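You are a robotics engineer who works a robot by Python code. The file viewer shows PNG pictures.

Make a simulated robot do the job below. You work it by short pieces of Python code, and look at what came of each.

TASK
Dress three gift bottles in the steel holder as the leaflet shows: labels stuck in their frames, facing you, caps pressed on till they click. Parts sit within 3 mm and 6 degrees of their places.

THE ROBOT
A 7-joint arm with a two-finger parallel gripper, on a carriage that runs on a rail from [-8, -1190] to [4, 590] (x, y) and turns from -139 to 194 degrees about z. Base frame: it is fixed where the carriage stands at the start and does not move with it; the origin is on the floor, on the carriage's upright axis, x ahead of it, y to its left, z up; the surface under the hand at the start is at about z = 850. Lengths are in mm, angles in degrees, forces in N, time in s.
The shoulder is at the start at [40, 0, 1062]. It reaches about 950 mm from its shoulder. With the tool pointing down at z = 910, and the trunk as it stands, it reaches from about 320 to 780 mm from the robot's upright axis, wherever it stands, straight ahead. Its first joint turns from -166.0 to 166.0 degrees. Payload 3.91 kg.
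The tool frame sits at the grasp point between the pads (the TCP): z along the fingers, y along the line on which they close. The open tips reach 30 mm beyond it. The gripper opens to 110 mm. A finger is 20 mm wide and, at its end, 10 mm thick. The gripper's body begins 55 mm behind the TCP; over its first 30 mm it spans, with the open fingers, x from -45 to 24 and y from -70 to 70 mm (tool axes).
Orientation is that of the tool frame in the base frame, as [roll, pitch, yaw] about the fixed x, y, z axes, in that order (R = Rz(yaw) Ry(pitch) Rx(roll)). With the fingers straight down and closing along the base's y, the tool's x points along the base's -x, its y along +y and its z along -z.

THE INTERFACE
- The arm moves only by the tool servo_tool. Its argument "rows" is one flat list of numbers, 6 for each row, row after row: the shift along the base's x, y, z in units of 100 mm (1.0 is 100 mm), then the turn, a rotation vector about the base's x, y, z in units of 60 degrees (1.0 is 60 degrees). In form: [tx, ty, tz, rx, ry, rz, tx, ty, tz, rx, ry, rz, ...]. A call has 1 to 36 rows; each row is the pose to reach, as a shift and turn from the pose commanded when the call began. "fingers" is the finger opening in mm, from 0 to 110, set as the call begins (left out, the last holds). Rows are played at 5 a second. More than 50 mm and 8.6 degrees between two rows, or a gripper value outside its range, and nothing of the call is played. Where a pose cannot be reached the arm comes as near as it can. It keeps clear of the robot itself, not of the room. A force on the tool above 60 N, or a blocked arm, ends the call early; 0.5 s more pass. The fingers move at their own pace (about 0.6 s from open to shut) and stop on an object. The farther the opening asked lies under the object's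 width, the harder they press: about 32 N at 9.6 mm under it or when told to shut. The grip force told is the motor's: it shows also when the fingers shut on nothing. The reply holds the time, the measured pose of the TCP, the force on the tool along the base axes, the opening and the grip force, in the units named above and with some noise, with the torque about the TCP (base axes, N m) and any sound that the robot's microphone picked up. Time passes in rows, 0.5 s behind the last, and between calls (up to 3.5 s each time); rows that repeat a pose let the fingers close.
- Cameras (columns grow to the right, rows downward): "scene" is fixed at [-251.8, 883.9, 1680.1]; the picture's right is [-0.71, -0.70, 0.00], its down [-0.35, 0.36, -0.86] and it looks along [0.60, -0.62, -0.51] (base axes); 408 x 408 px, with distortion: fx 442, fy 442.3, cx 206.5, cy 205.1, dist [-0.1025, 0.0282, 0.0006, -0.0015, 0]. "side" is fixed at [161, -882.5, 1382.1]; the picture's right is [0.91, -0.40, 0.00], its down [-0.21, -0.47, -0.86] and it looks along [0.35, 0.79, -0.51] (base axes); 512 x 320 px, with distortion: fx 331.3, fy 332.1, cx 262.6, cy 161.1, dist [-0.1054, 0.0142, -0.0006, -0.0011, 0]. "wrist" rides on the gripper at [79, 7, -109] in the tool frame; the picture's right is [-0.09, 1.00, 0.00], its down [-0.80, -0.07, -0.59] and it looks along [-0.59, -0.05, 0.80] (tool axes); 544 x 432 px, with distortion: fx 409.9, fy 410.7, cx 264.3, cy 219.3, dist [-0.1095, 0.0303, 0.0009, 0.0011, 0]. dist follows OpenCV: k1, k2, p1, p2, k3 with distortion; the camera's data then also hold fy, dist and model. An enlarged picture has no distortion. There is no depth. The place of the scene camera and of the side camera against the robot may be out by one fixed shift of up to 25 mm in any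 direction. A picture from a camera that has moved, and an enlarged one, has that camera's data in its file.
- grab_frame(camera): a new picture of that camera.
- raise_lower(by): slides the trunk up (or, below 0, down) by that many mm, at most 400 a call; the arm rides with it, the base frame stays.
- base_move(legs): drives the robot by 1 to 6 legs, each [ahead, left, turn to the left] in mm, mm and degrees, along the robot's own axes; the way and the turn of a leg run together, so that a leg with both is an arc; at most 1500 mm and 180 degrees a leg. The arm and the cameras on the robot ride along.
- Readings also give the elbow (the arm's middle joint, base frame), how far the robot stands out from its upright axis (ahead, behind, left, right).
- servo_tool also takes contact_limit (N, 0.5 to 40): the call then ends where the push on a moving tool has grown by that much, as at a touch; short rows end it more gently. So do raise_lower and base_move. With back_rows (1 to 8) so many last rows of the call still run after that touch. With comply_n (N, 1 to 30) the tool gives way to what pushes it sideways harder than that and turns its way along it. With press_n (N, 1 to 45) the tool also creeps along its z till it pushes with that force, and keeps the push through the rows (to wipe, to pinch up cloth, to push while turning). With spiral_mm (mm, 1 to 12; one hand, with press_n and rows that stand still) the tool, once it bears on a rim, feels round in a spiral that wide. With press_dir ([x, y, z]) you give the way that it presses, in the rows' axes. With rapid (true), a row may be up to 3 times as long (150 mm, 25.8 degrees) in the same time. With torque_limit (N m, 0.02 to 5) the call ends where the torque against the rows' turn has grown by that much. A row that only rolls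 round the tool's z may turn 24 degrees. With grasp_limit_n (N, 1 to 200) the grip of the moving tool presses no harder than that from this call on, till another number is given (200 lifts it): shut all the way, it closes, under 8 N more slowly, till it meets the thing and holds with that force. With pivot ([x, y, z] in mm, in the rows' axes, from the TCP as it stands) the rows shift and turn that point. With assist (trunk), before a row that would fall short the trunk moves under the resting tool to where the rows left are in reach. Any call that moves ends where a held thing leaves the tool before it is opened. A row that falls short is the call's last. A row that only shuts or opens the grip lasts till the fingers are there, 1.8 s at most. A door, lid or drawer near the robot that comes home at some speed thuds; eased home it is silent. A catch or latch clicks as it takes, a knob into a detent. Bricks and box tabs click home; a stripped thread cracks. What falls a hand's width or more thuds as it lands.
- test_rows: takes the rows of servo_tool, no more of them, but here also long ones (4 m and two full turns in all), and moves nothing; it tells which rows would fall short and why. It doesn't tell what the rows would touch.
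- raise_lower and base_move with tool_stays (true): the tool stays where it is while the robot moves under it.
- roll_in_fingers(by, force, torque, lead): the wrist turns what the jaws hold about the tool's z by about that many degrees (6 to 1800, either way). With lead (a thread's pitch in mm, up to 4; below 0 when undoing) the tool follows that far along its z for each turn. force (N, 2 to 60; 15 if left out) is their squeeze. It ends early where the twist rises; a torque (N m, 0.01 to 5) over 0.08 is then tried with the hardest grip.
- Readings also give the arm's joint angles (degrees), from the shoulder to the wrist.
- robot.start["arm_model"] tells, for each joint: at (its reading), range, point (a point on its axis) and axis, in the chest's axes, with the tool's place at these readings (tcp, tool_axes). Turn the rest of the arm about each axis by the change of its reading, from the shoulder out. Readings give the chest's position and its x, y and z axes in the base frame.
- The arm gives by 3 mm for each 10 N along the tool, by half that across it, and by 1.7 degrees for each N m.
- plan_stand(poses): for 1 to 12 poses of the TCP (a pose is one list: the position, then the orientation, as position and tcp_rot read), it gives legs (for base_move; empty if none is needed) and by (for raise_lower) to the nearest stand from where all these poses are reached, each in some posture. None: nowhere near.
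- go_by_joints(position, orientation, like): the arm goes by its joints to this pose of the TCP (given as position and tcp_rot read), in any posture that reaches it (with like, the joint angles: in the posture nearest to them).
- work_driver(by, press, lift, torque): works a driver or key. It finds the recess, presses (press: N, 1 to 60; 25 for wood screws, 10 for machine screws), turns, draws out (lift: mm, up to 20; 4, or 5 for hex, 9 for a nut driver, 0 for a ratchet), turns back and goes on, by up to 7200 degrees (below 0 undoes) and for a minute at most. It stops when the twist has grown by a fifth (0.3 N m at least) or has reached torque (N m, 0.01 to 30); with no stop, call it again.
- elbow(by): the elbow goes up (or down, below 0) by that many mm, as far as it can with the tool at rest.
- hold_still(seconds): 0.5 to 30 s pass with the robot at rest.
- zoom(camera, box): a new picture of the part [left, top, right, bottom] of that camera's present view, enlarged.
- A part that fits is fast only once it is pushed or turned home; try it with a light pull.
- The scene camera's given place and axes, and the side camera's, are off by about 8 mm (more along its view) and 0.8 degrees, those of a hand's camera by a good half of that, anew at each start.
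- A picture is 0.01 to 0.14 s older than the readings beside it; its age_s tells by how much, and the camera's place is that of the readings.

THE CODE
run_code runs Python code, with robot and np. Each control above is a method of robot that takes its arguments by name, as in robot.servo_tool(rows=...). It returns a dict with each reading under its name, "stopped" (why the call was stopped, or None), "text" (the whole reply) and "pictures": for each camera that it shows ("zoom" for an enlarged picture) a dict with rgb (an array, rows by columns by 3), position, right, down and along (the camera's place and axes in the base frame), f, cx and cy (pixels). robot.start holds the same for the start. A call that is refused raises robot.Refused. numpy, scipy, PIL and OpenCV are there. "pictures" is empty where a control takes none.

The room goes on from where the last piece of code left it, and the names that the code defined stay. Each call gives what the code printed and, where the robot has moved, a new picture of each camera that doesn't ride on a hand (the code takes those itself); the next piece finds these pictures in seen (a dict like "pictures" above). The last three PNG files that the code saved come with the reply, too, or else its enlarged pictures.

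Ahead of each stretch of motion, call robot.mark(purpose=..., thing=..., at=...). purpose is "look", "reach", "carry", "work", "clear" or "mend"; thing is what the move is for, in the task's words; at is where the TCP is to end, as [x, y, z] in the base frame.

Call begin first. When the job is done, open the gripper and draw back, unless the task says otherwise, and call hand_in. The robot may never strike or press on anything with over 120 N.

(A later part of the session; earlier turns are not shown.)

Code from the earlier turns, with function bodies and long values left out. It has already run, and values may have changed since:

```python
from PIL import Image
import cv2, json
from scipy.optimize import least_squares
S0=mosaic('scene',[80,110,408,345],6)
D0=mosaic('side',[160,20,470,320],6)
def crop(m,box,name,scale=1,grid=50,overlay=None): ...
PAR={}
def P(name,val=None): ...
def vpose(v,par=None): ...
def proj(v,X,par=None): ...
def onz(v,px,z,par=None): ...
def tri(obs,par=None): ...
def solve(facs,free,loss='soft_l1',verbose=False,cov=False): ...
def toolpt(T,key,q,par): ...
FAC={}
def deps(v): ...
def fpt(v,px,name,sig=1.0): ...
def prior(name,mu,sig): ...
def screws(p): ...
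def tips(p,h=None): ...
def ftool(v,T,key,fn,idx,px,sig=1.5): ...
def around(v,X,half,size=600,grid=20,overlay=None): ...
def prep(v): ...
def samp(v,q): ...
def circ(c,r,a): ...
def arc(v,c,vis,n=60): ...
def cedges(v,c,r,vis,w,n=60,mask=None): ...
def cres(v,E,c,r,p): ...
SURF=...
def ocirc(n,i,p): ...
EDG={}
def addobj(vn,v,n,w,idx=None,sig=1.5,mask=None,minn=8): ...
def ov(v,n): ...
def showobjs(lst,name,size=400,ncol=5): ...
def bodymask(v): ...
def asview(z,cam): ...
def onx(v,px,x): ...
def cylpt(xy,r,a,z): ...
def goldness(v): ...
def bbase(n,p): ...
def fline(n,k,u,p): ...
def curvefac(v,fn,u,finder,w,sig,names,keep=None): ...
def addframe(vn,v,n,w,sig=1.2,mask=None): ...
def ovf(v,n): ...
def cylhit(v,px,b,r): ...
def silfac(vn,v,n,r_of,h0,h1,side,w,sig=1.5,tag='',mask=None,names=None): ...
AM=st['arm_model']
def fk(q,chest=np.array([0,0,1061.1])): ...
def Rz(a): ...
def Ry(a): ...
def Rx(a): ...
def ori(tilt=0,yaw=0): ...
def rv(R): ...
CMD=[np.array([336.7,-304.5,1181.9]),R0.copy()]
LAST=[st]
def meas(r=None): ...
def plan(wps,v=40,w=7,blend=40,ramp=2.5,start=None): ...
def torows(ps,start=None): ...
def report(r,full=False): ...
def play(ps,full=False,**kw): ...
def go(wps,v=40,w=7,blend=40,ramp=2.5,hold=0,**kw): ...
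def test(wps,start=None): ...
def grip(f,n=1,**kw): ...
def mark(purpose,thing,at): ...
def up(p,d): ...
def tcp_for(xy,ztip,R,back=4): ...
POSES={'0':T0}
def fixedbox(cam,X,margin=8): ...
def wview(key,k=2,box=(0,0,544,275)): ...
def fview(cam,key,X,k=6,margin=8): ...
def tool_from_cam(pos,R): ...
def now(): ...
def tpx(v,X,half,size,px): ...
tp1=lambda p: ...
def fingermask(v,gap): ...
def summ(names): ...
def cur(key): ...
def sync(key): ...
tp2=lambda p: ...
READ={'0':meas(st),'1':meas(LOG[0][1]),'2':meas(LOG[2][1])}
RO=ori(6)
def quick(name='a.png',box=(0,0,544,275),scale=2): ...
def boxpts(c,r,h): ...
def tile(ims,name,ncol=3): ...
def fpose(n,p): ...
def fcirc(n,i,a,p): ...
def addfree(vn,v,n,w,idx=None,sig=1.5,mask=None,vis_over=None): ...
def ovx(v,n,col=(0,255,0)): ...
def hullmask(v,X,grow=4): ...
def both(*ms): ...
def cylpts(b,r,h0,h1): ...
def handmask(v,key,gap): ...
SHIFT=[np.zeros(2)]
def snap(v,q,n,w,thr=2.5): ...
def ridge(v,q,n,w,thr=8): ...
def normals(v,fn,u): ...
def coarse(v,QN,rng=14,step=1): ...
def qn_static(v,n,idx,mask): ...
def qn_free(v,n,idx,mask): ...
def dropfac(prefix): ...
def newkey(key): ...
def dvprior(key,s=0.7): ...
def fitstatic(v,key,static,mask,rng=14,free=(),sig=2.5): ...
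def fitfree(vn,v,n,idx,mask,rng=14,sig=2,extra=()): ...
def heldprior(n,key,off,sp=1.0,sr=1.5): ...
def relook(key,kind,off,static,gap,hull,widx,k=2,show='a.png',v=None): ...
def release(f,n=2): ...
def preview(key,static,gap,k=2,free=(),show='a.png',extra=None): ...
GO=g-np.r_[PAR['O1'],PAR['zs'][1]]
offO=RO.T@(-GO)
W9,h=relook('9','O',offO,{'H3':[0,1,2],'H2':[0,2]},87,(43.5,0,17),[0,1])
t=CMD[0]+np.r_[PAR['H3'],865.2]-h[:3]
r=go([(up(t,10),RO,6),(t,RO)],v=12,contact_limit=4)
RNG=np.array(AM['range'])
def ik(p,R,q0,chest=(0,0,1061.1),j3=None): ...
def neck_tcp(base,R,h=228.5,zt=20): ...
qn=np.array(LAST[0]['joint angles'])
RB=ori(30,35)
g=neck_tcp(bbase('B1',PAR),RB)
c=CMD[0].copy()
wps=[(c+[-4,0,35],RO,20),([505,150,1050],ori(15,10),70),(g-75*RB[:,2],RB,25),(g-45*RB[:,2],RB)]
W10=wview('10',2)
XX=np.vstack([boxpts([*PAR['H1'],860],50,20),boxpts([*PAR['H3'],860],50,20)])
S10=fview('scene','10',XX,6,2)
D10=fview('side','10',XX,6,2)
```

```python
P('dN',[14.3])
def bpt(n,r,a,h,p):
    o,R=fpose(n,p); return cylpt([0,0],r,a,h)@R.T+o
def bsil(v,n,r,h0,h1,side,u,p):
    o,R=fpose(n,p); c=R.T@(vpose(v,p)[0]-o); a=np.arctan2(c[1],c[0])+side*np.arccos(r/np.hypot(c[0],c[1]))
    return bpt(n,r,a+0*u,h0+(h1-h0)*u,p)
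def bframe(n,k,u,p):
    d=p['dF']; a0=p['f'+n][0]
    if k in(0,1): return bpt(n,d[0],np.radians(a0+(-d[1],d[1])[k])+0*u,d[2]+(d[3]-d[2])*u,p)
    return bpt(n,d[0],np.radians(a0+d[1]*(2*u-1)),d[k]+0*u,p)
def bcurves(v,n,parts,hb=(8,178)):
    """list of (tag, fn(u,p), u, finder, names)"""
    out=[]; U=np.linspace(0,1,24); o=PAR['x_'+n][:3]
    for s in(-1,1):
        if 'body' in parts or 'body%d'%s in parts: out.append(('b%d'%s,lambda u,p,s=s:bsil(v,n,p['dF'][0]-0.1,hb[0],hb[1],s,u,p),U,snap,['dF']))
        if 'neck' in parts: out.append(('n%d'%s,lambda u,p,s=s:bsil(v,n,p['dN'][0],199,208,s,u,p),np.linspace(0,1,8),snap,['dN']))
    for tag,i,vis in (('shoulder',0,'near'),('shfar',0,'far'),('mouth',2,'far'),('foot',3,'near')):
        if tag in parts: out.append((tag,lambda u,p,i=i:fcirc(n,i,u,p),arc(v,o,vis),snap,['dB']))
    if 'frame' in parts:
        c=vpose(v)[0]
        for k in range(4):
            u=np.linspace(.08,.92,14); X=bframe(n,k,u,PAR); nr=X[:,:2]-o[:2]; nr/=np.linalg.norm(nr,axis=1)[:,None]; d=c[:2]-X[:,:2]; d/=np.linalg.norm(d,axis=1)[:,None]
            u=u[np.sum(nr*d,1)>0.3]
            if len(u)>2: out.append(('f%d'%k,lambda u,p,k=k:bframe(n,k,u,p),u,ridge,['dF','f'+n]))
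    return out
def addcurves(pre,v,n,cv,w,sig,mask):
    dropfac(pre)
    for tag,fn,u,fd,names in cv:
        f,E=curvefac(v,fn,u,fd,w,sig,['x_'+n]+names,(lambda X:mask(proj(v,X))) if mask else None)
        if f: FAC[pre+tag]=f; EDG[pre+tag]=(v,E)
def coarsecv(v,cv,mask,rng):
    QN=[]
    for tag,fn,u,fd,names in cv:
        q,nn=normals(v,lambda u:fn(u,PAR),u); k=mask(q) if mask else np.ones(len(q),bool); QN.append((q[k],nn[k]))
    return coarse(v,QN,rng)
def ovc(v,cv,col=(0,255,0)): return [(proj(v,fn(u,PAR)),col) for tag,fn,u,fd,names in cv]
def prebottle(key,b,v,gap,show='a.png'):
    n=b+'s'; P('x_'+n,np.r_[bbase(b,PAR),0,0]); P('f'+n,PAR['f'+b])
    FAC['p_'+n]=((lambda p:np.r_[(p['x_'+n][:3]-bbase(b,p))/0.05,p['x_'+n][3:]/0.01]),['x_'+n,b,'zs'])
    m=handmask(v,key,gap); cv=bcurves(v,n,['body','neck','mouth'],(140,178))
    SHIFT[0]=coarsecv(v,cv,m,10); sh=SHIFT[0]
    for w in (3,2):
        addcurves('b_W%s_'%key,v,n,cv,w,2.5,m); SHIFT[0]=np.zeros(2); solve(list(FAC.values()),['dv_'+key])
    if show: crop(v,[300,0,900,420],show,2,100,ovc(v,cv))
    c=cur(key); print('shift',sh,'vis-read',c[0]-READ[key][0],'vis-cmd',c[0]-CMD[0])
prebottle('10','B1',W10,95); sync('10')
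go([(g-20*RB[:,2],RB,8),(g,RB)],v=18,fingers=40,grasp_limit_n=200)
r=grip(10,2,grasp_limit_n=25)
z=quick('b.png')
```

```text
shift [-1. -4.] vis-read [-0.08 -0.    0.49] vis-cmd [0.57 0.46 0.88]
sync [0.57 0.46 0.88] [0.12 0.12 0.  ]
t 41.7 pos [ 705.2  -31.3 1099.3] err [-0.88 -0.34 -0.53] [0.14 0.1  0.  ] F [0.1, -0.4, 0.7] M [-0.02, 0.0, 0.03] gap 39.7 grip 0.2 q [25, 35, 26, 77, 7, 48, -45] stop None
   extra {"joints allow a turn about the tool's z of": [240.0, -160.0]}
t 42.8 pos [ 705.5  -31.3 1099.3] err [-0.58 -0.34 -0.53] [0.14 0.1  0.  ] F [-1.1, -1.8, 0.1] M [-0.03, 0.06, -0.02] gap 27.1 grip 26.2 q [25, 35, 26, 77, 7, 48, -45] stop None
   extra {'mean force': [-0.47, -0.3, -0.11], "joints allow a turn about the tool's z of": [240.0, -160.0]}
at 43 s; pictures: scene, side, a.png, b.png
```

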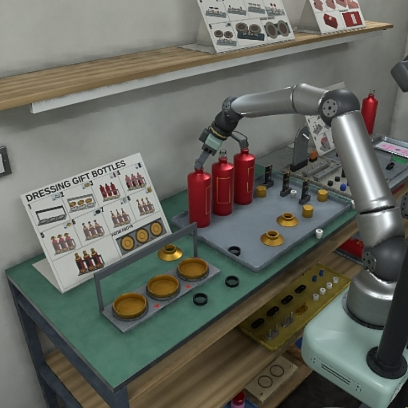

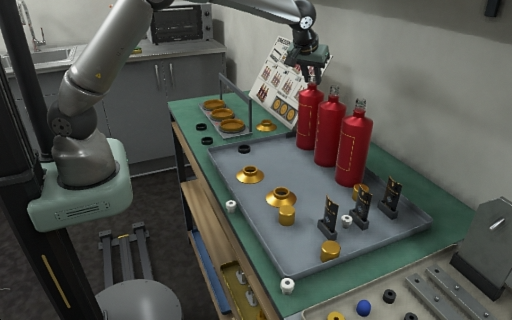

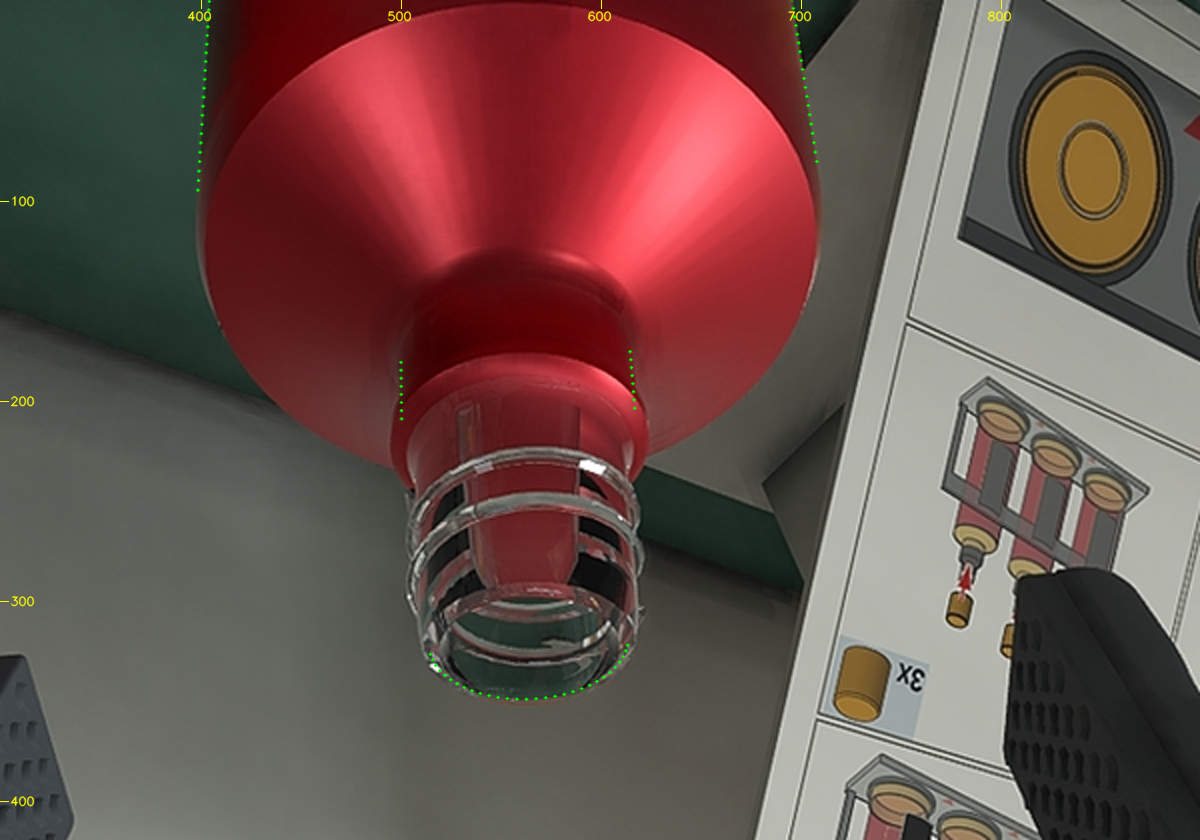

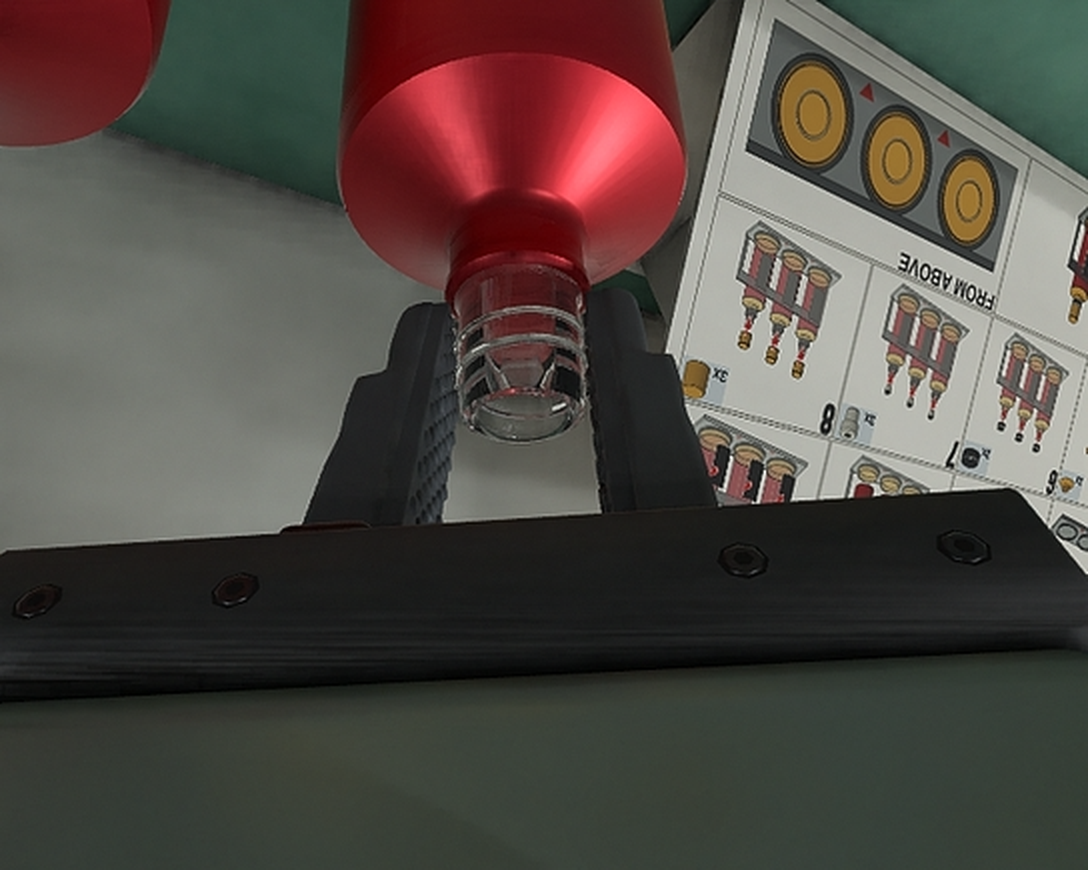

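```python
FRONT=180-np.degrees(np.arctan2(PAR['H1'][0]-PAR['H3'][0],PAR['H1'][1]-PAR['H3'][1])); print(FRONT)
b0=bbase('B1',PAR); offB=RB.T@(b0-g); y0=35; y1=y0+FRONT-PAR['fB1'][0]
def bw(x,y,z,yaw,bl=40): R=ori(30,yaw); return (np.array([x,y,z])-R@offB,R,bl)
tx,ty=PAR['Ob1']
mark('carry','bottle',bw(tx,ty,864.3,y1)[0])
wps=[bw(b0[0]-3,b0[1],898,y0,25),bw(490,35,902,y0-10,100),bw(490,370,902,y1,40),bw(tx,ty,902,y1,10),bw(tx,ty,887,y1)]
ps=plan(wps,v=34,ramp=3.5); print(len(ps)); play(ps+[ps[-1]])
def heldbottle(key,off,fy,dparts=('body','foot','frame','neck'),sparts=('body','foot','frame','neck'),smask=None,dmask=None,wrist=True):
    W=wview(key,2,(140,0,400,216)); n='Bh'+key
    P('x_'+n,np.r_[toolpt(POSES[key],key,off,PAR)[0],0,0]); P('f'+n,[fy]); b=PAR['x_'+n][:3]
    XX=boxpts(b-[0,0,25],42,280); S=fview('scene',key,XX,5,0); D=fview('side',key,XX,6,0)
    neck=np.array(off)+ori(30).T@[0,0,228.5]
    FAC['p_'+n]=((lambda p:np.r_[(toolpt(POSES[key],key,neck,p)[0]-bpt(n,0,np.zeros(1),228.5,p)[0])/0.7,p['x_'+n][3:]/2,(p['f'+n]-fy)/5]),['x_'+n,'dv_'+key,'f'+n])
    L=[('S',S,sparts,smask,1.5),('D',D,dparts,dmask,1.5)]
    for it,w in enumerate((4,3,2)):
        for vn,v,parts,m,sig in L:
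            cv=bcurves(v,n,parts); SHIFT[0]=coarsecv(v,cv,m,5) if it==0 else np.zeros(2)
            addcurves('b_%s%s_'%(vn,key),v,n,cv,w,sig,m); SHIFT[0]=np.zeros(2)
        solve(list(FAC.values()),['x_'+n,'f'+n,'dv_'+key])
    ims=[]
    for vn,v,parts,m,sig in L:
        o=ovc(v,bcurves(v,n,parts))+[(E,(255,255,0)) for k,(vv,E) in EDG.items() if k.startswith('b_%s%s_'%(vn,key)) and k in FAC]
        ims.append(crop(v,[0,0,3000,3000],None,1100/v['rgb'].shape[0],0,o))
    tile(ims,'a.png',2)
    print('bottle',PAR['x_'+n],'frame',PAR['f'+n],'vis-cmd',cur(key)[0]-CMD[0]); return PAR['x_'+n].copy(),PAR['f'+n][0]
hb,fy=heldbottle('11',offB,FRONT)
```

```text
179.6832560281109
23
t 47.9 pos [ 514.1  418.9 1131.9] err [ 1.2   0.08 -0.92] [-0.1   0.08  0.18] F [0.1, 0.1, -5.8] M [-0.05, 0.0, 0.0] gap 27.1 grip 26.0 q [-17, 31, 45, 84, -50, 58, 65] stop None
   extra {"joints allow a turn about the tool's z of": [120.0, -240.0]}
bottle [521.71 421.72 885.14   0.48   0.72] frame [179.97] vis-cmd [ 1.47 -0.57 -1.67]
at 48 s; pictures: scene, side, a.png
```

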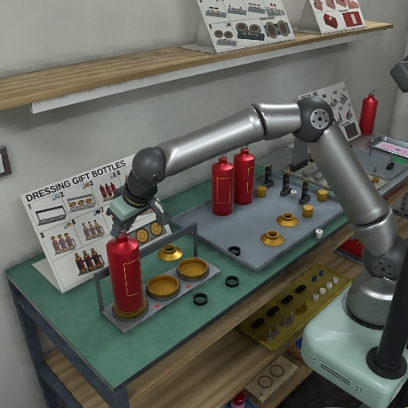

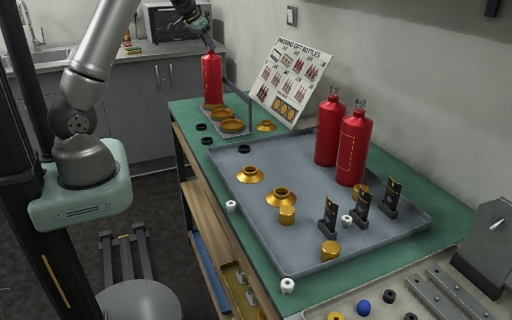

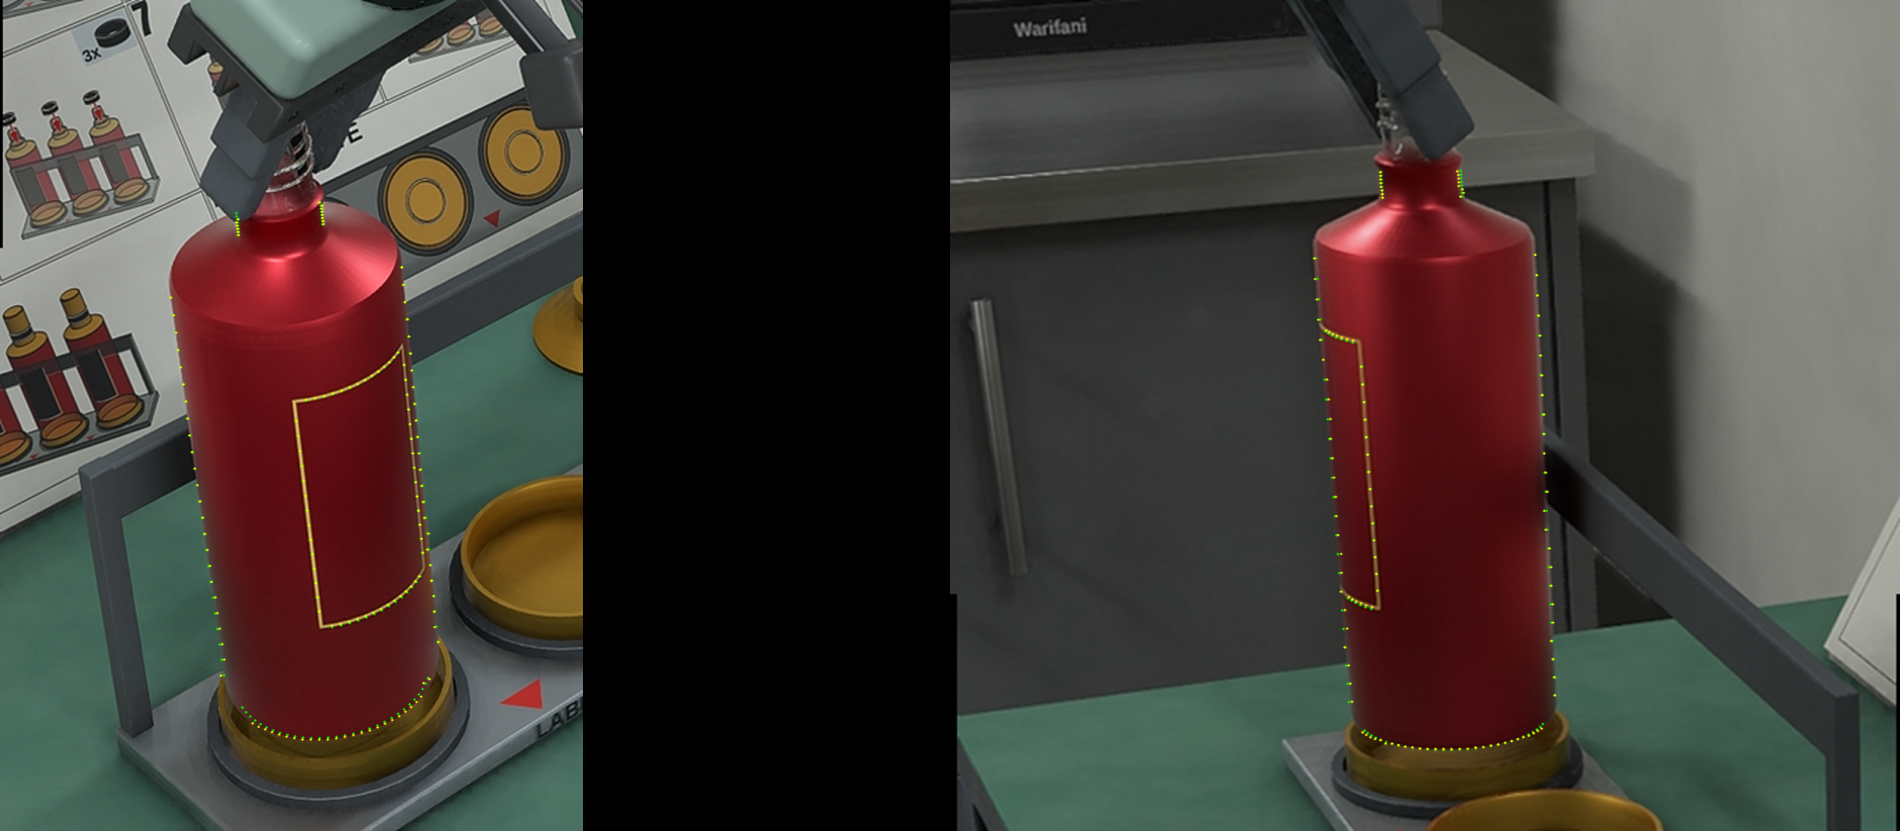

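```python
def Rv(v): return cv2.Rodrigues(np.radians(np.array(v,float)))[0]
def objmove(h,target,yaw=0,level=True):
    """TCP pose that brings the held part (pose h) to target, levelled"""
    Q=Rz(yaw)@(Rv([h[3],h[4],0]).T if level else np.eye(3))
    return np.array(target,float)+Q@(CMD[0]-h[:3]),Q@CMD[1]
sync('11')
xy=(PAR['Ob1']+PAR['H1'])/2
p1,R1=objmove(hb,[*xy,881.5],FRONT-fy); p2,_=objmove(hb,[*xy,860.5],FRONT-fy)
r=go([(p1,R1,2),(p2,R1)],v=6,w=1,ramp=1.5,contact_limit=5,full=True)
print(p2,'bottom about',860.5+r['position'][2]-p2[2])
```

```text
sync [ 1.47 -0.57 -1.67] [-0.1   0.1   0.17]
t 49.8 pos [ 510.6  419.6 1112.4] err [0. 0. 0.] [0. 0. 0.] F [-0.4, -0.4, -6.5] M [0.05, 0.11, 0.02] gap 27.1 grip 26.2 q [-17, 32, 45, 87, -53, 57, 69] stop stopped in row 6: the force on the tool changed by as much as was asked; the commanded pose now lies on the row's line, as far along as the tool got
   extra {"joints allow a turn about the tool's z of": [110.0, -250.0], 'stopped in row 6': "the force on the tool changed by as much as was asked; the commanded pose now lies on the row's line, as far along as the tool got"}
time_s: 49.8
position: [510.6, 419.6, 1112.4]
tcp_rot: [-179.5, 30.4, -169.9]
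force: [-0.4, -0.4, -6.5]
moment: [0.05, 0.11, 0.02]
finger_gap: 27.1
gripper_force: 26.2
joint angles: [-17.0, 31.8, 44.7, 86.6, -53.3, 56.9, 68.6]
elbow: [242.7, 88.2, 1370.3]
joints allow a turn about the tool's z of: [110.0, -250.0]
trunk travel left (down, up): [-507.0, 83.0]
robot x, y, heading: [0.0, -1.1, 0.2]
stands out: [538.0, 209.0, 800.0, 1401.0]
chest position: [1.3, -0.2, 1062.3]
chest axes: [[1.0, 0.0, -0.0003], [0.0, 1.0, -0.0002], [0.0003, 0.0002, 1.0]]
stopped in row 6: the force on the tool changed by as much as was asked; the commanded pose now lies on the row's line, as far along as the tool got
[ 511.83  419.38 1106.42] bottom about 866.4827929802527
at 50 s; pictures: scene, side
```

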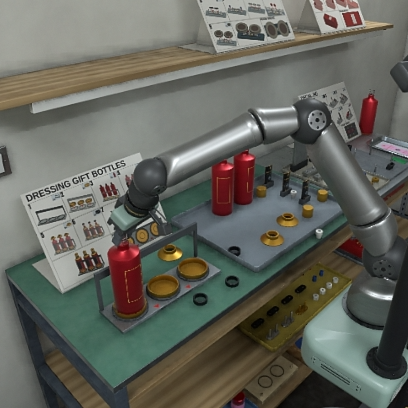

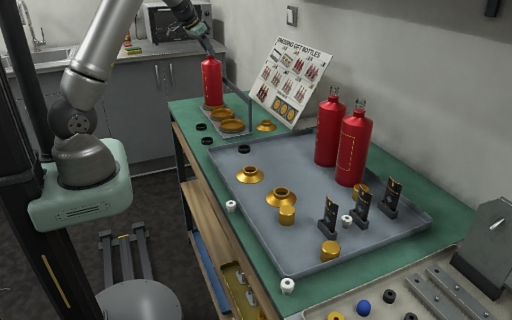

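```python
CMD[1]=R1.copy()
hb,fy=heldbottle('12',offB,FRONT,('body','frame','neck'),('body','frame','neck'))
```

```text
bottle [523.04 419.1  865.09  -0.37  -0.33] frame [179.2] vis-cmd [ 0.59 -0.61 -1.15]
at 50 s; pictures: a.png
```

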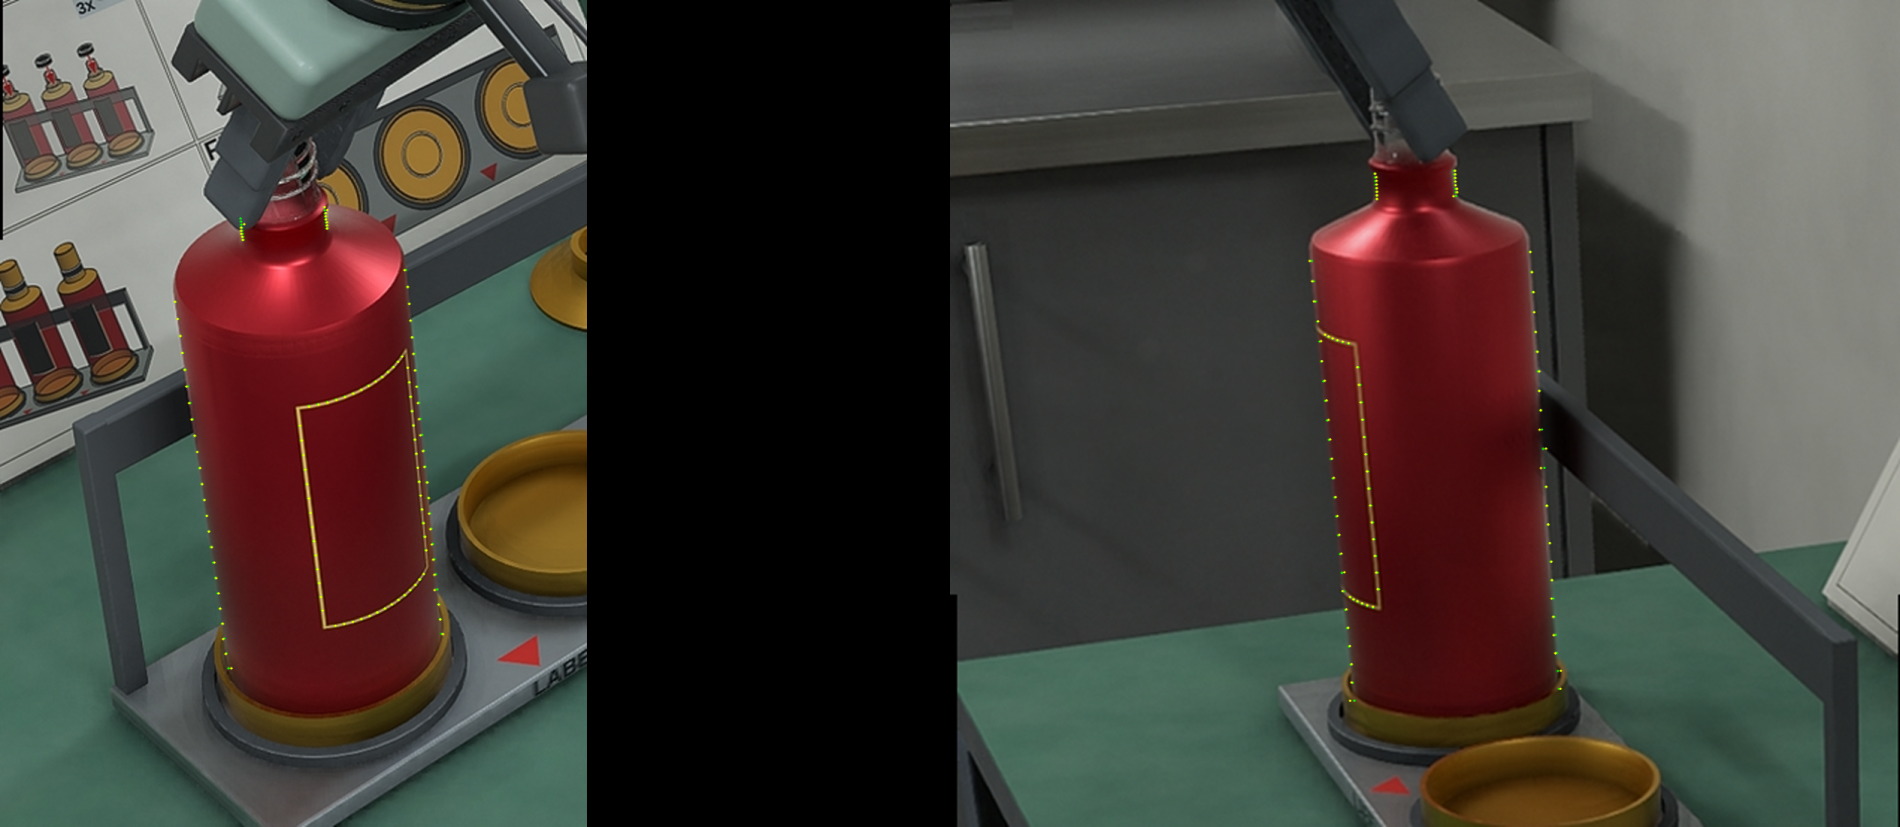

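```python
sync('12')
h2=hb.copy(); h2[3:]*=0.7
p2,R2=objmove(h2,[*xy,862.6],(FRONT-fy)*0.7)
r=go([(p2,R2)],v=3,w=1,ramp=1.5,hold=2)
```

```text
sync [ 0.59 -0.61 -1.15] [0.07 0.2  0.08]
t 50.8 pos [ 510.8  420.5 1111.1] err [-0.63  1.06  2.3 ] [-0.35 -0.23 -0.33] F [-1.2, -1.2, 1.5] M [-0.15, 0.42, 0.06] gap 27.1 grip 26.2 q [-17, 32, 45, 86, -53, 57, 69] stop None
   extra {'mean force': [0.43, -0.91, -1.08], "joints allow a turn about the tool's z of": [110.0, -250.0]}
at 51 s; pictures: scene, side
```

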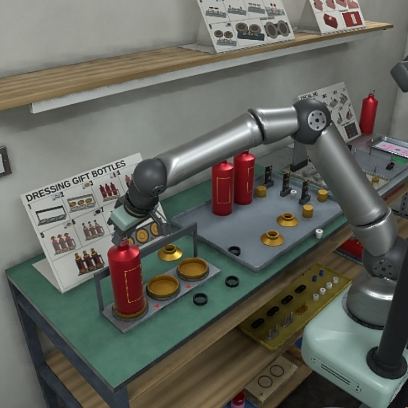

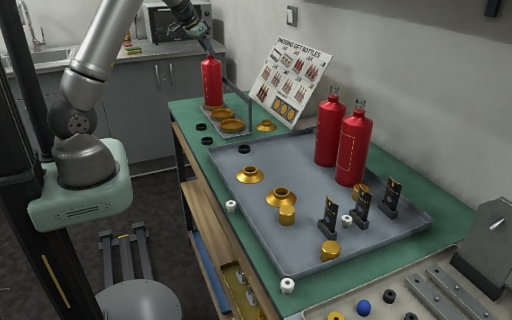

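```python
c=CMD[0].copy(); z=CMD[1][:,2].copy()
mark('clear','bottle',c-55*z)
grip(50,1,grasp_limit_n=200)
y0=-15; RB=ori(30,y0); g=neck_tcp(bbase('B2',PAR),RB)
mark('reach','bottle',g)
wps=[(c-60*z,CMD[1],30),(g-80*RB[:,2],RB,30),(g-42*RB[:,2],RB)]
print(test(wps)); go(wps,v=45)
W13=wview('13',2,(140,0,400,216)); 
def prebottle(key,b,v,gap,show='a.png'):
    n=b+'s'; P('x_'+n,np.r_[bbase(b,PAR),0,0]); P('f'+n,PAR['f'+b])
    FAC['p_'+n]=((lambda p:np.r_[(p['x_'+n][:3]-bbase(b,p))/0.05,p['x_'+n][3:]/0.01]),['x_'+n,b,'zs'])
    m=handmask(v,key,gap); cv=bcurves(v,n,['body','neck','mouth'],(140,178))
    SHIFT[0]=coarsecv(v,cv,m,10); sh=SHIFT[0]
    for w in (3,2):
        addcurves('b_W%s_'%key,v,n,cv,w,2.5,m); SHIFT[0]=np.zeros(2); solve(list(FAC.values()),['dv_'+key])
    if show: crop(v,[0,0,3000,3000],show,1.5,100,ovc(v,cv))
    c=cur(key); print('shift',sh,'vis-read',c[0]-READ[key][0],'vis-cmd',c[0]-CMD[0])
prebottle('13','B2',W13,50)
def standbottle(key,n,xy,z=864.3,fy=None,dparts=('body','frame','neck','mouth'),sparts=('body','frame','neck','mouth'),show='b.png',smask=None,dmask=None,hbs=(25,178)):
    P('x_'+n,np.r_[xy,z,0,0]); P('f'+n,[FRONT if fy is None else fy]); b=PAR['x_'+n][:3]
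    XX=boxpts(b-[0,0,5],42,270); S=fview('scene',key+n,XX,5,0); D=fview('side',key+n,XX,6,0)
    FAC['p_'+n]=((lambda p:np.r_[p['x_'+n][3:]/0.3,(p['f'+n]-FRONT)/10]),['x_'+n,'f'+n])
    L=[('S',S,sparts,smask,1.5),('D',D,dparts,dmask,1.5)]; dropfac('b_S%s_'%n); dropfac('b_D%s_'%n)
    for it,w in enumerate((4,3,2)):
        for vn,v,parts,m,sig in L:
            cv=bcurves(v,n,parts,hbs); m=m(v) if m else None; SHIFT[0]=coarsecv(v,cv,m,4) if it==0 else np.zeros(2)
            addcurves('b_%s%s_'%(vn,n),v,n,cv,w,sig,m); SHIFT[0]=np.zeros(2)
        solve(list(FAC.values()),['x_'+n,'f'+n])
    ims=[]
    for vn,v,parts,m,sig in L:
        o=ovc(v,bcurves(v,n,parts,hbs))+[(E,(255,255,0)) for k,(vv,E) in EDG.items() if k.startswith('b_%s%s_'%(vn,n)) and k in FAC]
        ims.append(crop(v,[0,0,3000,3000],None,900/v['rgb'].shape[0],0,o))
    if show: hcat(ims,show)
    print(n,PAR['x_'+n],'frame',PAR['f'+n]); return S,D
def hcat(ims,name):
    h=max(i.shape[0] for i in ims); out=np.hstack([np.pad(i,((0,h-i.shape[0]),(0,4),(0,0))) for i in ims]); s=min(1,1900/max(out.shape[:2]))
    if s<1: out=cv2.resize(out,None,fx=s,fy=s,interpolation=cv2.INTER_AREA)
    Image.fromarray(out).save(name)
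standbottle('13','Ba',xy); print(PAR['H1']);
```

```text
t 51.7 pos [ 510.   420.9 1111. ] err [-1.43  1.46  2.2 ] [-0.05  0.03  0.17] F [-0.2, 0.8, -0.3] M [-0.02, 0.0, 0.03] gap 49.7 grip 0.0 q [-17, 32, 45, 87, -53, 57, 68] stop None
   extra {'mean force': [0.06, -0.12, -0.23], "joints allow a turn about the tool's z of": [110.0, -250.0]}
every row is in reach
t 55.6 pos [ 683.6 -131.4 1138.2] err [-0.05  0.84  1.99] [-0.08 -0.29  0.1 ] F [-0.3, 0.5, -0.3] M [-0.03, -0.06, 0.03] gap 49.7 grip 0.1 q [36, 30, 37, 82, -30, 46, 24] stop None
   extra {"joints allow a turn about the tool's z of": [200.0, -210.0]}
shift [0. 3.] vis-read [-0.7   0.07 -1.38] vis-cmd [-0.75  0.91  0.61]
Ba [522.37 419.48 864.74   0.04   0.15] frame [179.53]
[521.79 420.9 ]
at 56 s; pictures: scene, side, a.png, b.png
```

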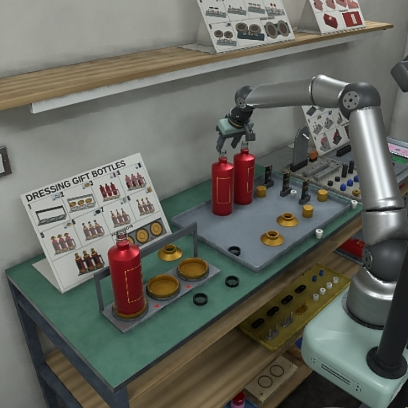

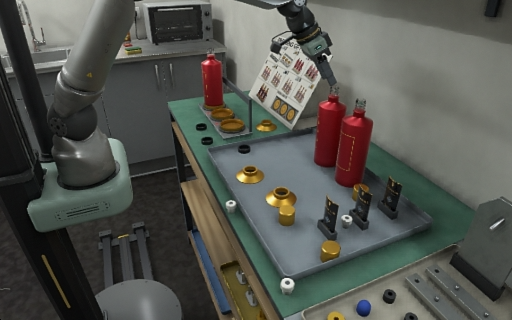

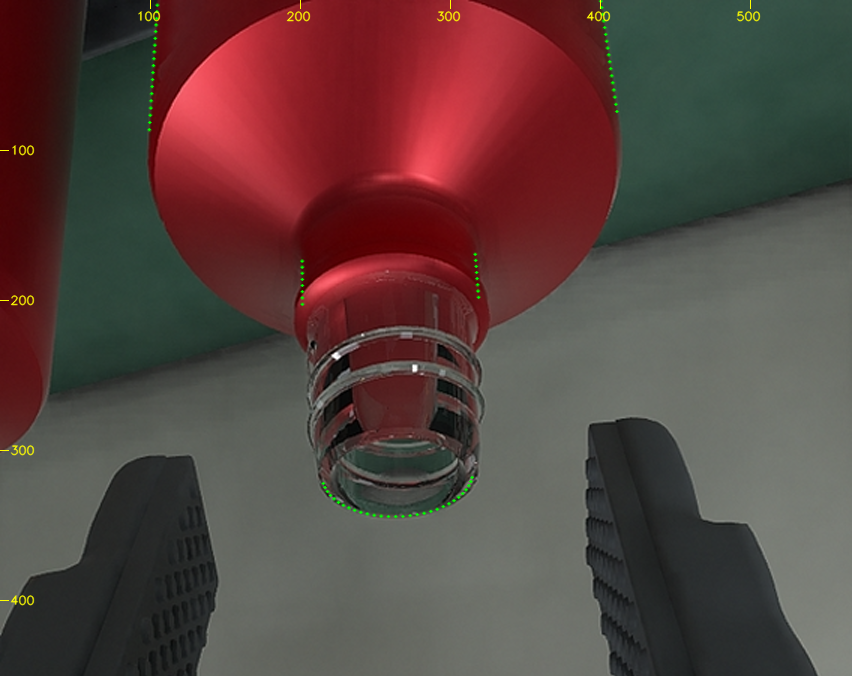

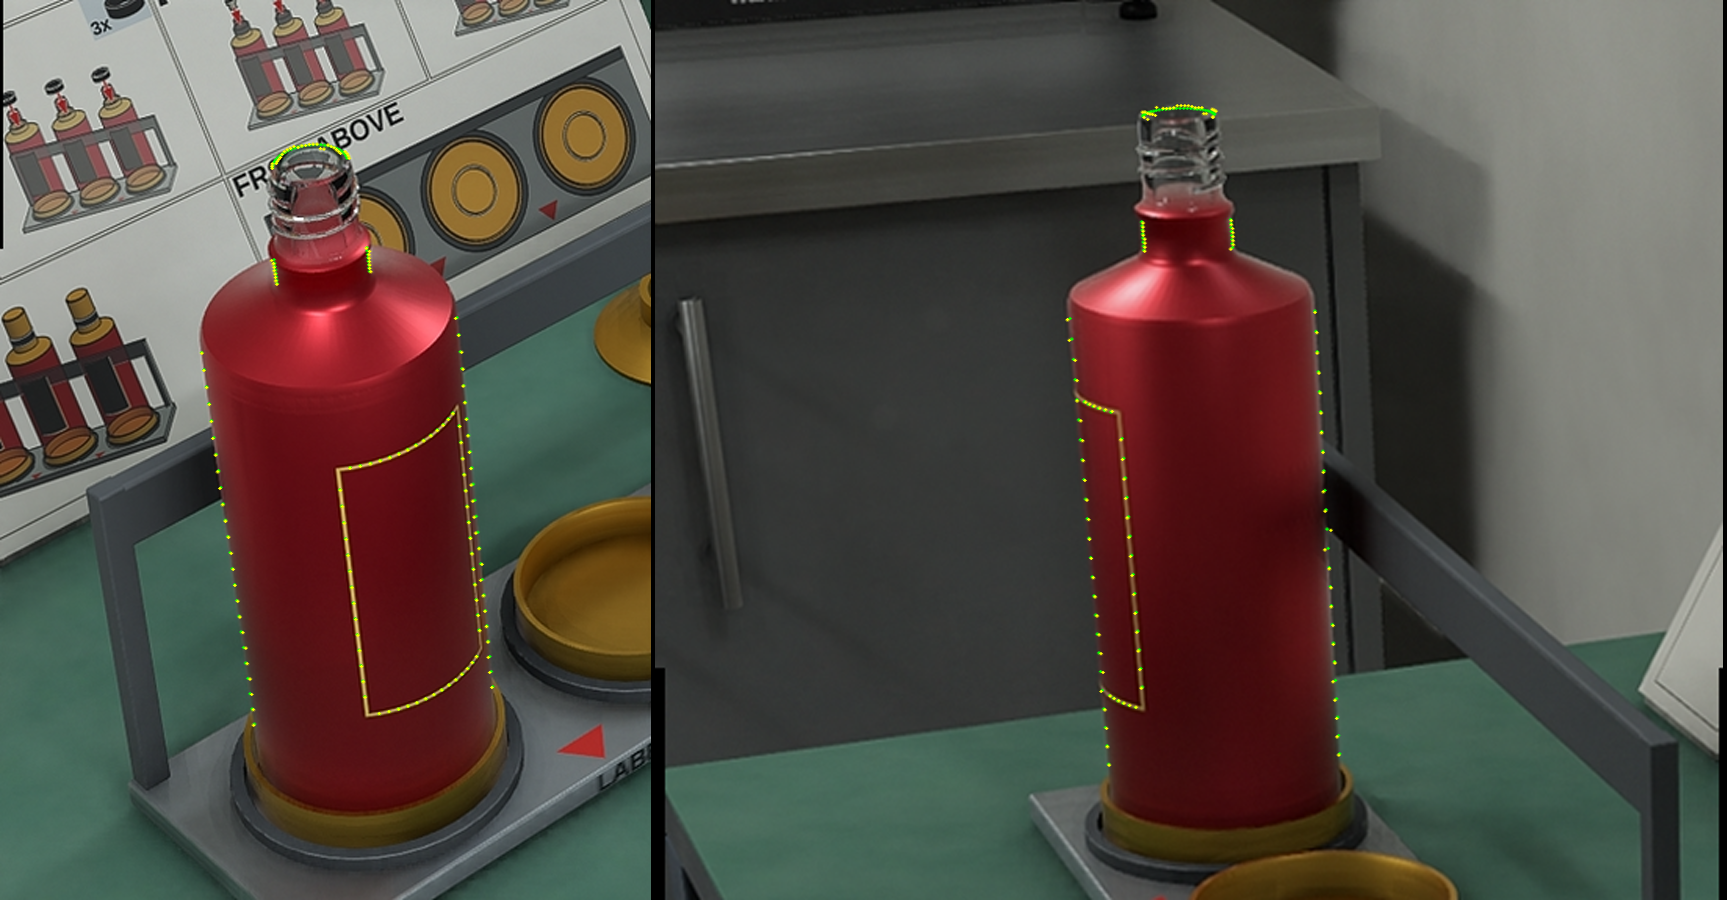

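```python
def takebottle(b,y0,ob,prekey):
    global offB,RB,y1
    sync(prekey); RB=ori(30,y0); g=neck_tcp(bbase(b,PAR),RB)
    go([(g-20*RB[:,2],RB,8),(g,RB)],v=18,fingers=40)
    r=grip(10,2,grasp_limit_n=25); assert 25<r['finger_gap']<30
    b0=bbase(b,PAR); offB=RB.T@(b0-g); y1=y0+FRONT-PAR['f'+b][0]; tx,ty=PAR[ob]
    mark('carry','bottle',bw(tx,ty,864.3,y1)[0])
    wps=[bw(b0[0]-3,b0[1],898,y0,25),bw(490,20,903,(y0+y1)/2,100),bw(490,ty-45,903,y1,35),bw(tx,ty,903,y1,10),bw(tx,ty,887,y1)]
    ps=plan(wps,v=34,ramp=4); print(len(ps)); play(ps+[ps[-1]]*2)
takebottle('B2',-15,'Ob2','13')
hb,fy=heldbottle('14',offB,FRONT,('body1','foot','frame'),('body','foot','frame','neck'))
print(PAR['Ob2'],PAR['H2'])
```

```text
sync [-0.75  0.91  0.61] [-0.11 -0.24  0.07]
t 56.9 pos [ 704.3 -137.8 1100.1] err [ 0.37 -0.12  0.26] [-0.16 -0.27  0.15] F [0.3, -0.1, 0.7] M [-0.02, 0.01, 0.0] gap 39.8 grip 0.0 q [34, 34, 35, 80, -33, 43, 25] stop None
   extra {"joints allow a turn about the tool's z of": [200.0, -210.0]}
t 58.1 pos [ 704.4 -138.2 1100.3] err [ 0.47 -0.52  0.46] [-0.05 -0.19  0.2 ] F [0.3, 0.3, 0.2] M [0.07, 0.03, 0.0] gap 26.1 grip 26.7 q [34, 34, 35, 80, -32, 43, 24] stop None
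   extra {'mean force': [-0.7, 0.62, 0.43], "joints allow a turn about the tool's z of": [200.0, -210.0]}
22
t 63.0 pos [ 511.8  303.2 1132.3] err [-0.01  1.15 -0.52] [ 0.08 -0.18 -0.05] F [-0.5, -0.3, -5.2] M [-0.03, 0.05, 0.02] gap 26.1 grip 26.4 q [15, 20, 60, 103, -38, 42, 38] stop None
   extra {'mean force': [0.25, -0.38, -5.72], "joints allow a turn about the tool's z of": [150.0, -230.0]}
bottle [518.45 307.09 885.68   0.32   0.83] frame [180.05] vis-cmd [ 0.53  0.19 -1.04]
[520.86 306.3 ] [521.04 305.97]
at 63 s; pictures: scene, side, a.png
```

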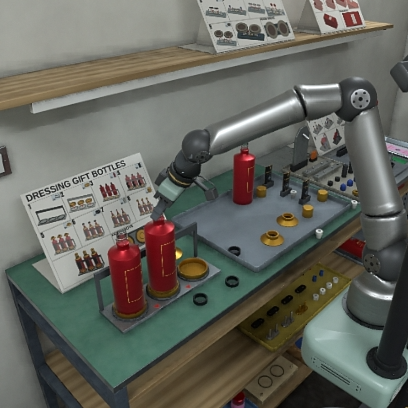

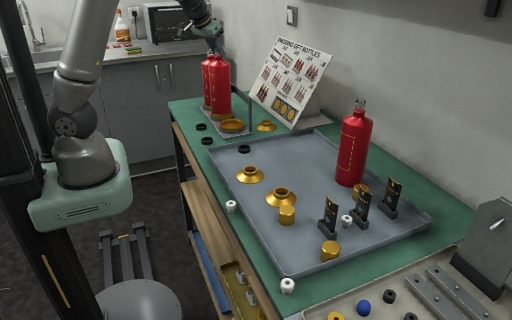

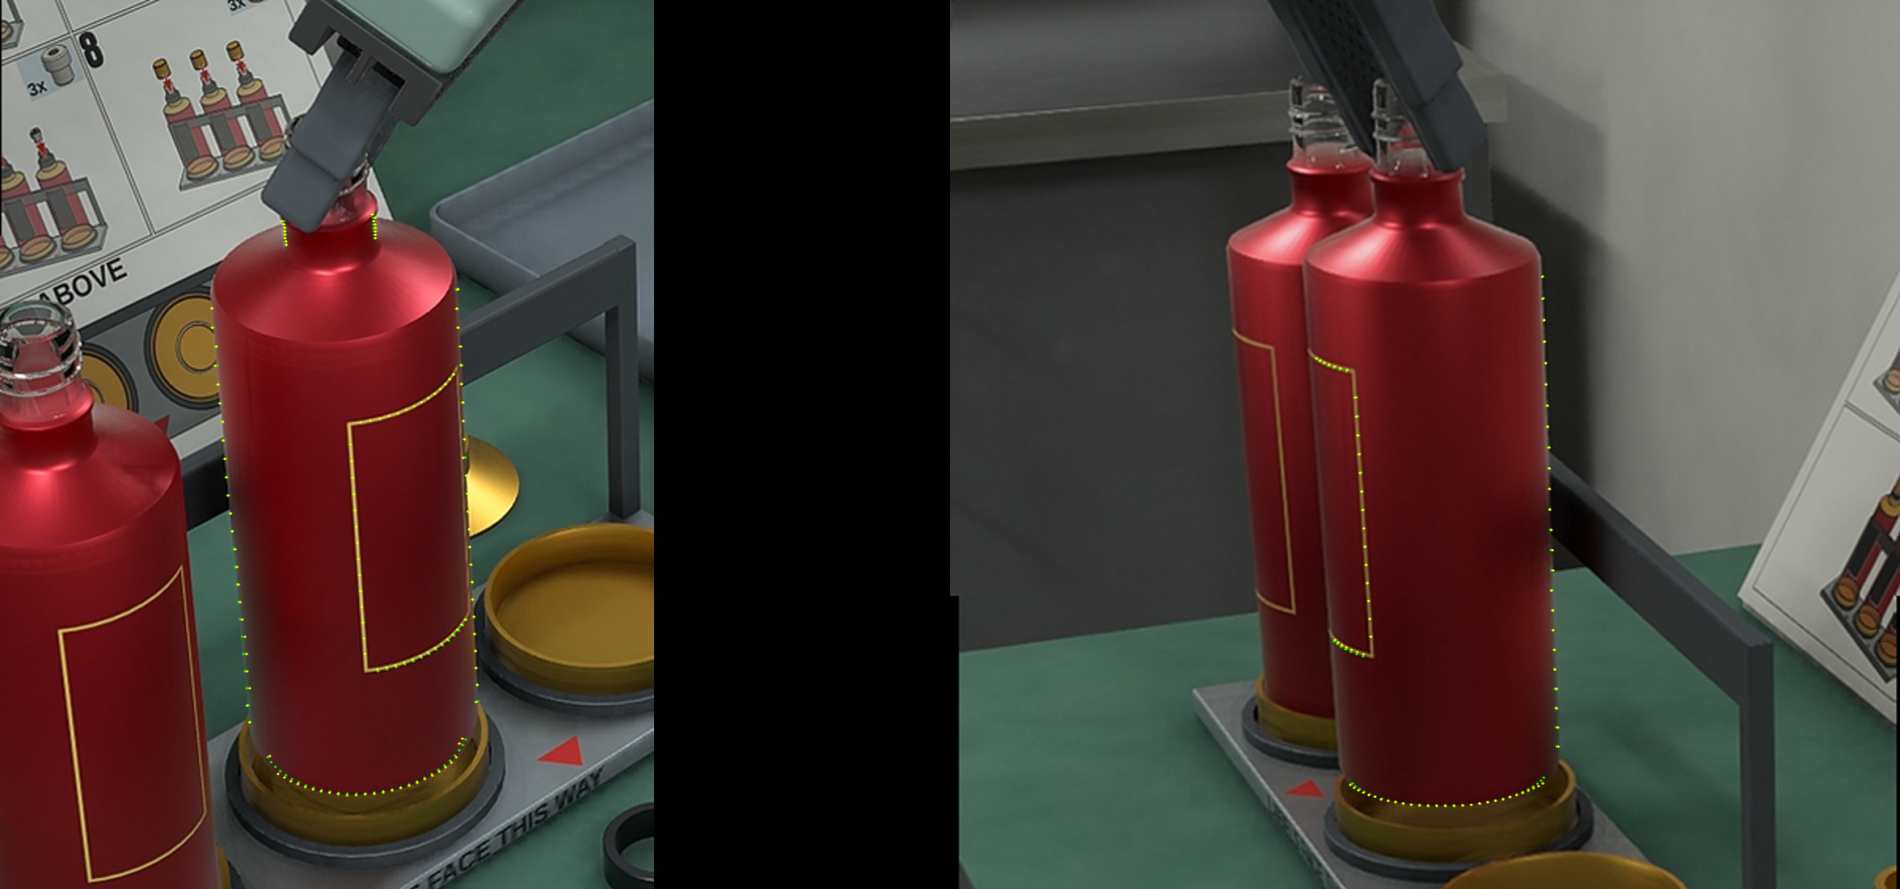

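```python
for k in ('b_S14_foot','b_D14_foot'): FAC.pop(k,None)
sd=solve(list(FAC.values()),['x_Bh14','fBh14','dv_14'],verbose=True,cov=True); summ(['x_Bh14','fBh14'])
for k in FAC:
    if k.startswith('b_S14') or k.startswith('b_D14'): e=FAC[k][0](PAR)*1.5; print(k,round(e.mean(),2),np.round(e[::4],1))
for k in ('b_S11_foot','b_D11_foot'): FAC.pop(k,None)
sd=solve(list(FAC.values()),['x_Bh11','fBh11','dv_11'],cov=True); summ(['x_Bh11','fBh11'])
```

```text
cost 10.0 n 170 rms 0.35
x_Bh14 [519.09 306.4  886.37  -0.     0.46] [0.27 0.32 0.22 0.14 0.13]
fBh14 [179.95] [0.29]
b_S14_b-1 0.03 [-0.5  1.6  0.6 -0.2 -0.8 -1.4]
b_S14_n-1 -0.32 [ 0.2 -0.2]
b_S14_b1 -0.14 [-1.6 -0.2 -0.1  0.2 -0.1  0.8]
b_S14_n1 0.59 [0.6 0.9]
b_S14_f0 0.11 [-0.1  0.   0.2  0.3]
b_S14_f2 -0.2 [-0.1 -0.1 -0.2 -0.3]
b_S14_f3 0.36 [0.3 0.4 0.4 0.3]
b_D14_b1 0.13 [-0.3 -0.6 -1.  -0.1  0.5  0.4]
b_D14_f1 -0.17 [-0.  -0.2 -0.1 -0.3]
b_D14_f2 -0.23 [-0.2 -0.2]
b_D14_f3 -0.15 [-0.2 -0.2]
x_Bh11 [522.42 421.08 885.81   0.25   0.41] [0.22 0.26 0.19 0.1  0.09]
fBh11 [179.76] [0.27]
at 63 s; pictures: none, as the robot has not moved
```

```python
def setbottle(key,ob,H):
    hb=PAR['x_Bh'+key].copy(); fy=PAR['fBh'+key][0]; sync(key); xy=(PAR[ob]+PAR[H])/2
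    p1,R1=objmove(hb,[*xy,881.5],FRONT-fy); p2,_=objmove(hb,[*xy,862.8],FRONT-fy)
    r=go([(p1,R1,2),(p2,R1)],v=5,w=1,ramp=1.8,hold=1,contact_limit=14); return r
r=setbottle('14','Ob2','H2')
assert r['stopped'] is None and r['force'][2]>-2.5
c=CMD[0].copy(); z=CMD[1][:,2].copy()
mark('clear','bottle',c-55*z)
grip(50,1,grasp_limit_n=200)
y0=12; RB=ori(30,y0); g=neck_tcp(bbase('B3',PAR),RB)
mark('reach','bottle',g)
wps=[(c-60*z,CMD[1],30),(g-80*RB[:,2],RB,30),(g-42*RB[:,2],RB)]
print(test(wps)); go(wps,v=45)
W15=wview('15',2,(140,0,400,216)); prebottle('15','B3',W15,50)
standbottle('15','Bb',PAR['H2'],864.7,dparts=('body1','frame')); print(PAR['H2'])
```

```text
sync [ 0.12  0.49 -0.68] [ 0.08 -0.12 -0.04]
t 65.1 pos [ 511.1  302.2 1110.5] err [-0.69 -0.1   2.  ] [-0.14 -0.04  0.32] F [0.8, -0.8, 0.3] M [0.01, -0.04, -0.03] gap 26.1 grip 25.5 q [12, 21, 58, 105, -41, 39, 41] stop None
   extra {"joints allow a turn about the tool's z of": [150.0, -230.0]}
t 66.1 pos [ 511.   302.2 1110.6] err [-0.79 -0.1   2.1 ] [ 0.02 -0.19  0.17] F [0.0, 0.4, 0.0] M [0.01, -0.01, 0.02] gap 49.9 grip 0.0 q [13, 21, 58, 105, -41, 39, 41] stop None
   extra {'mean force': [0.2, -0.21, -2.17], "joints allow a turn about the tool's z of": [150.0, -230.0]}
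every row is in reach
t 70.2 pos [ 681.  -260.9 1136.7] err [-1.7   0.68  0.49] [ 0.08  0.02 -0.05] F [-0.4, 0.0, 0.5] M [0.01, -0.03, 0.03] gap 49.9 grip 0.1 q [56, 46, 57, 66, -26, 57, -22] stop None
   extra {"joints allow a turn about the tool's z of": [220.0, -160.0]}
shift [0. 3.] vis-read [ 0.21 -0.55 -0.69] vis-cmd [-1.49  0.12 -0.2 ]
Bb [521.16 305.53 865.01  -0.     0.18] frame [179.81]
[521.04 305.97]
at 70 s; pictures: scene, side, a.png, b.png
```

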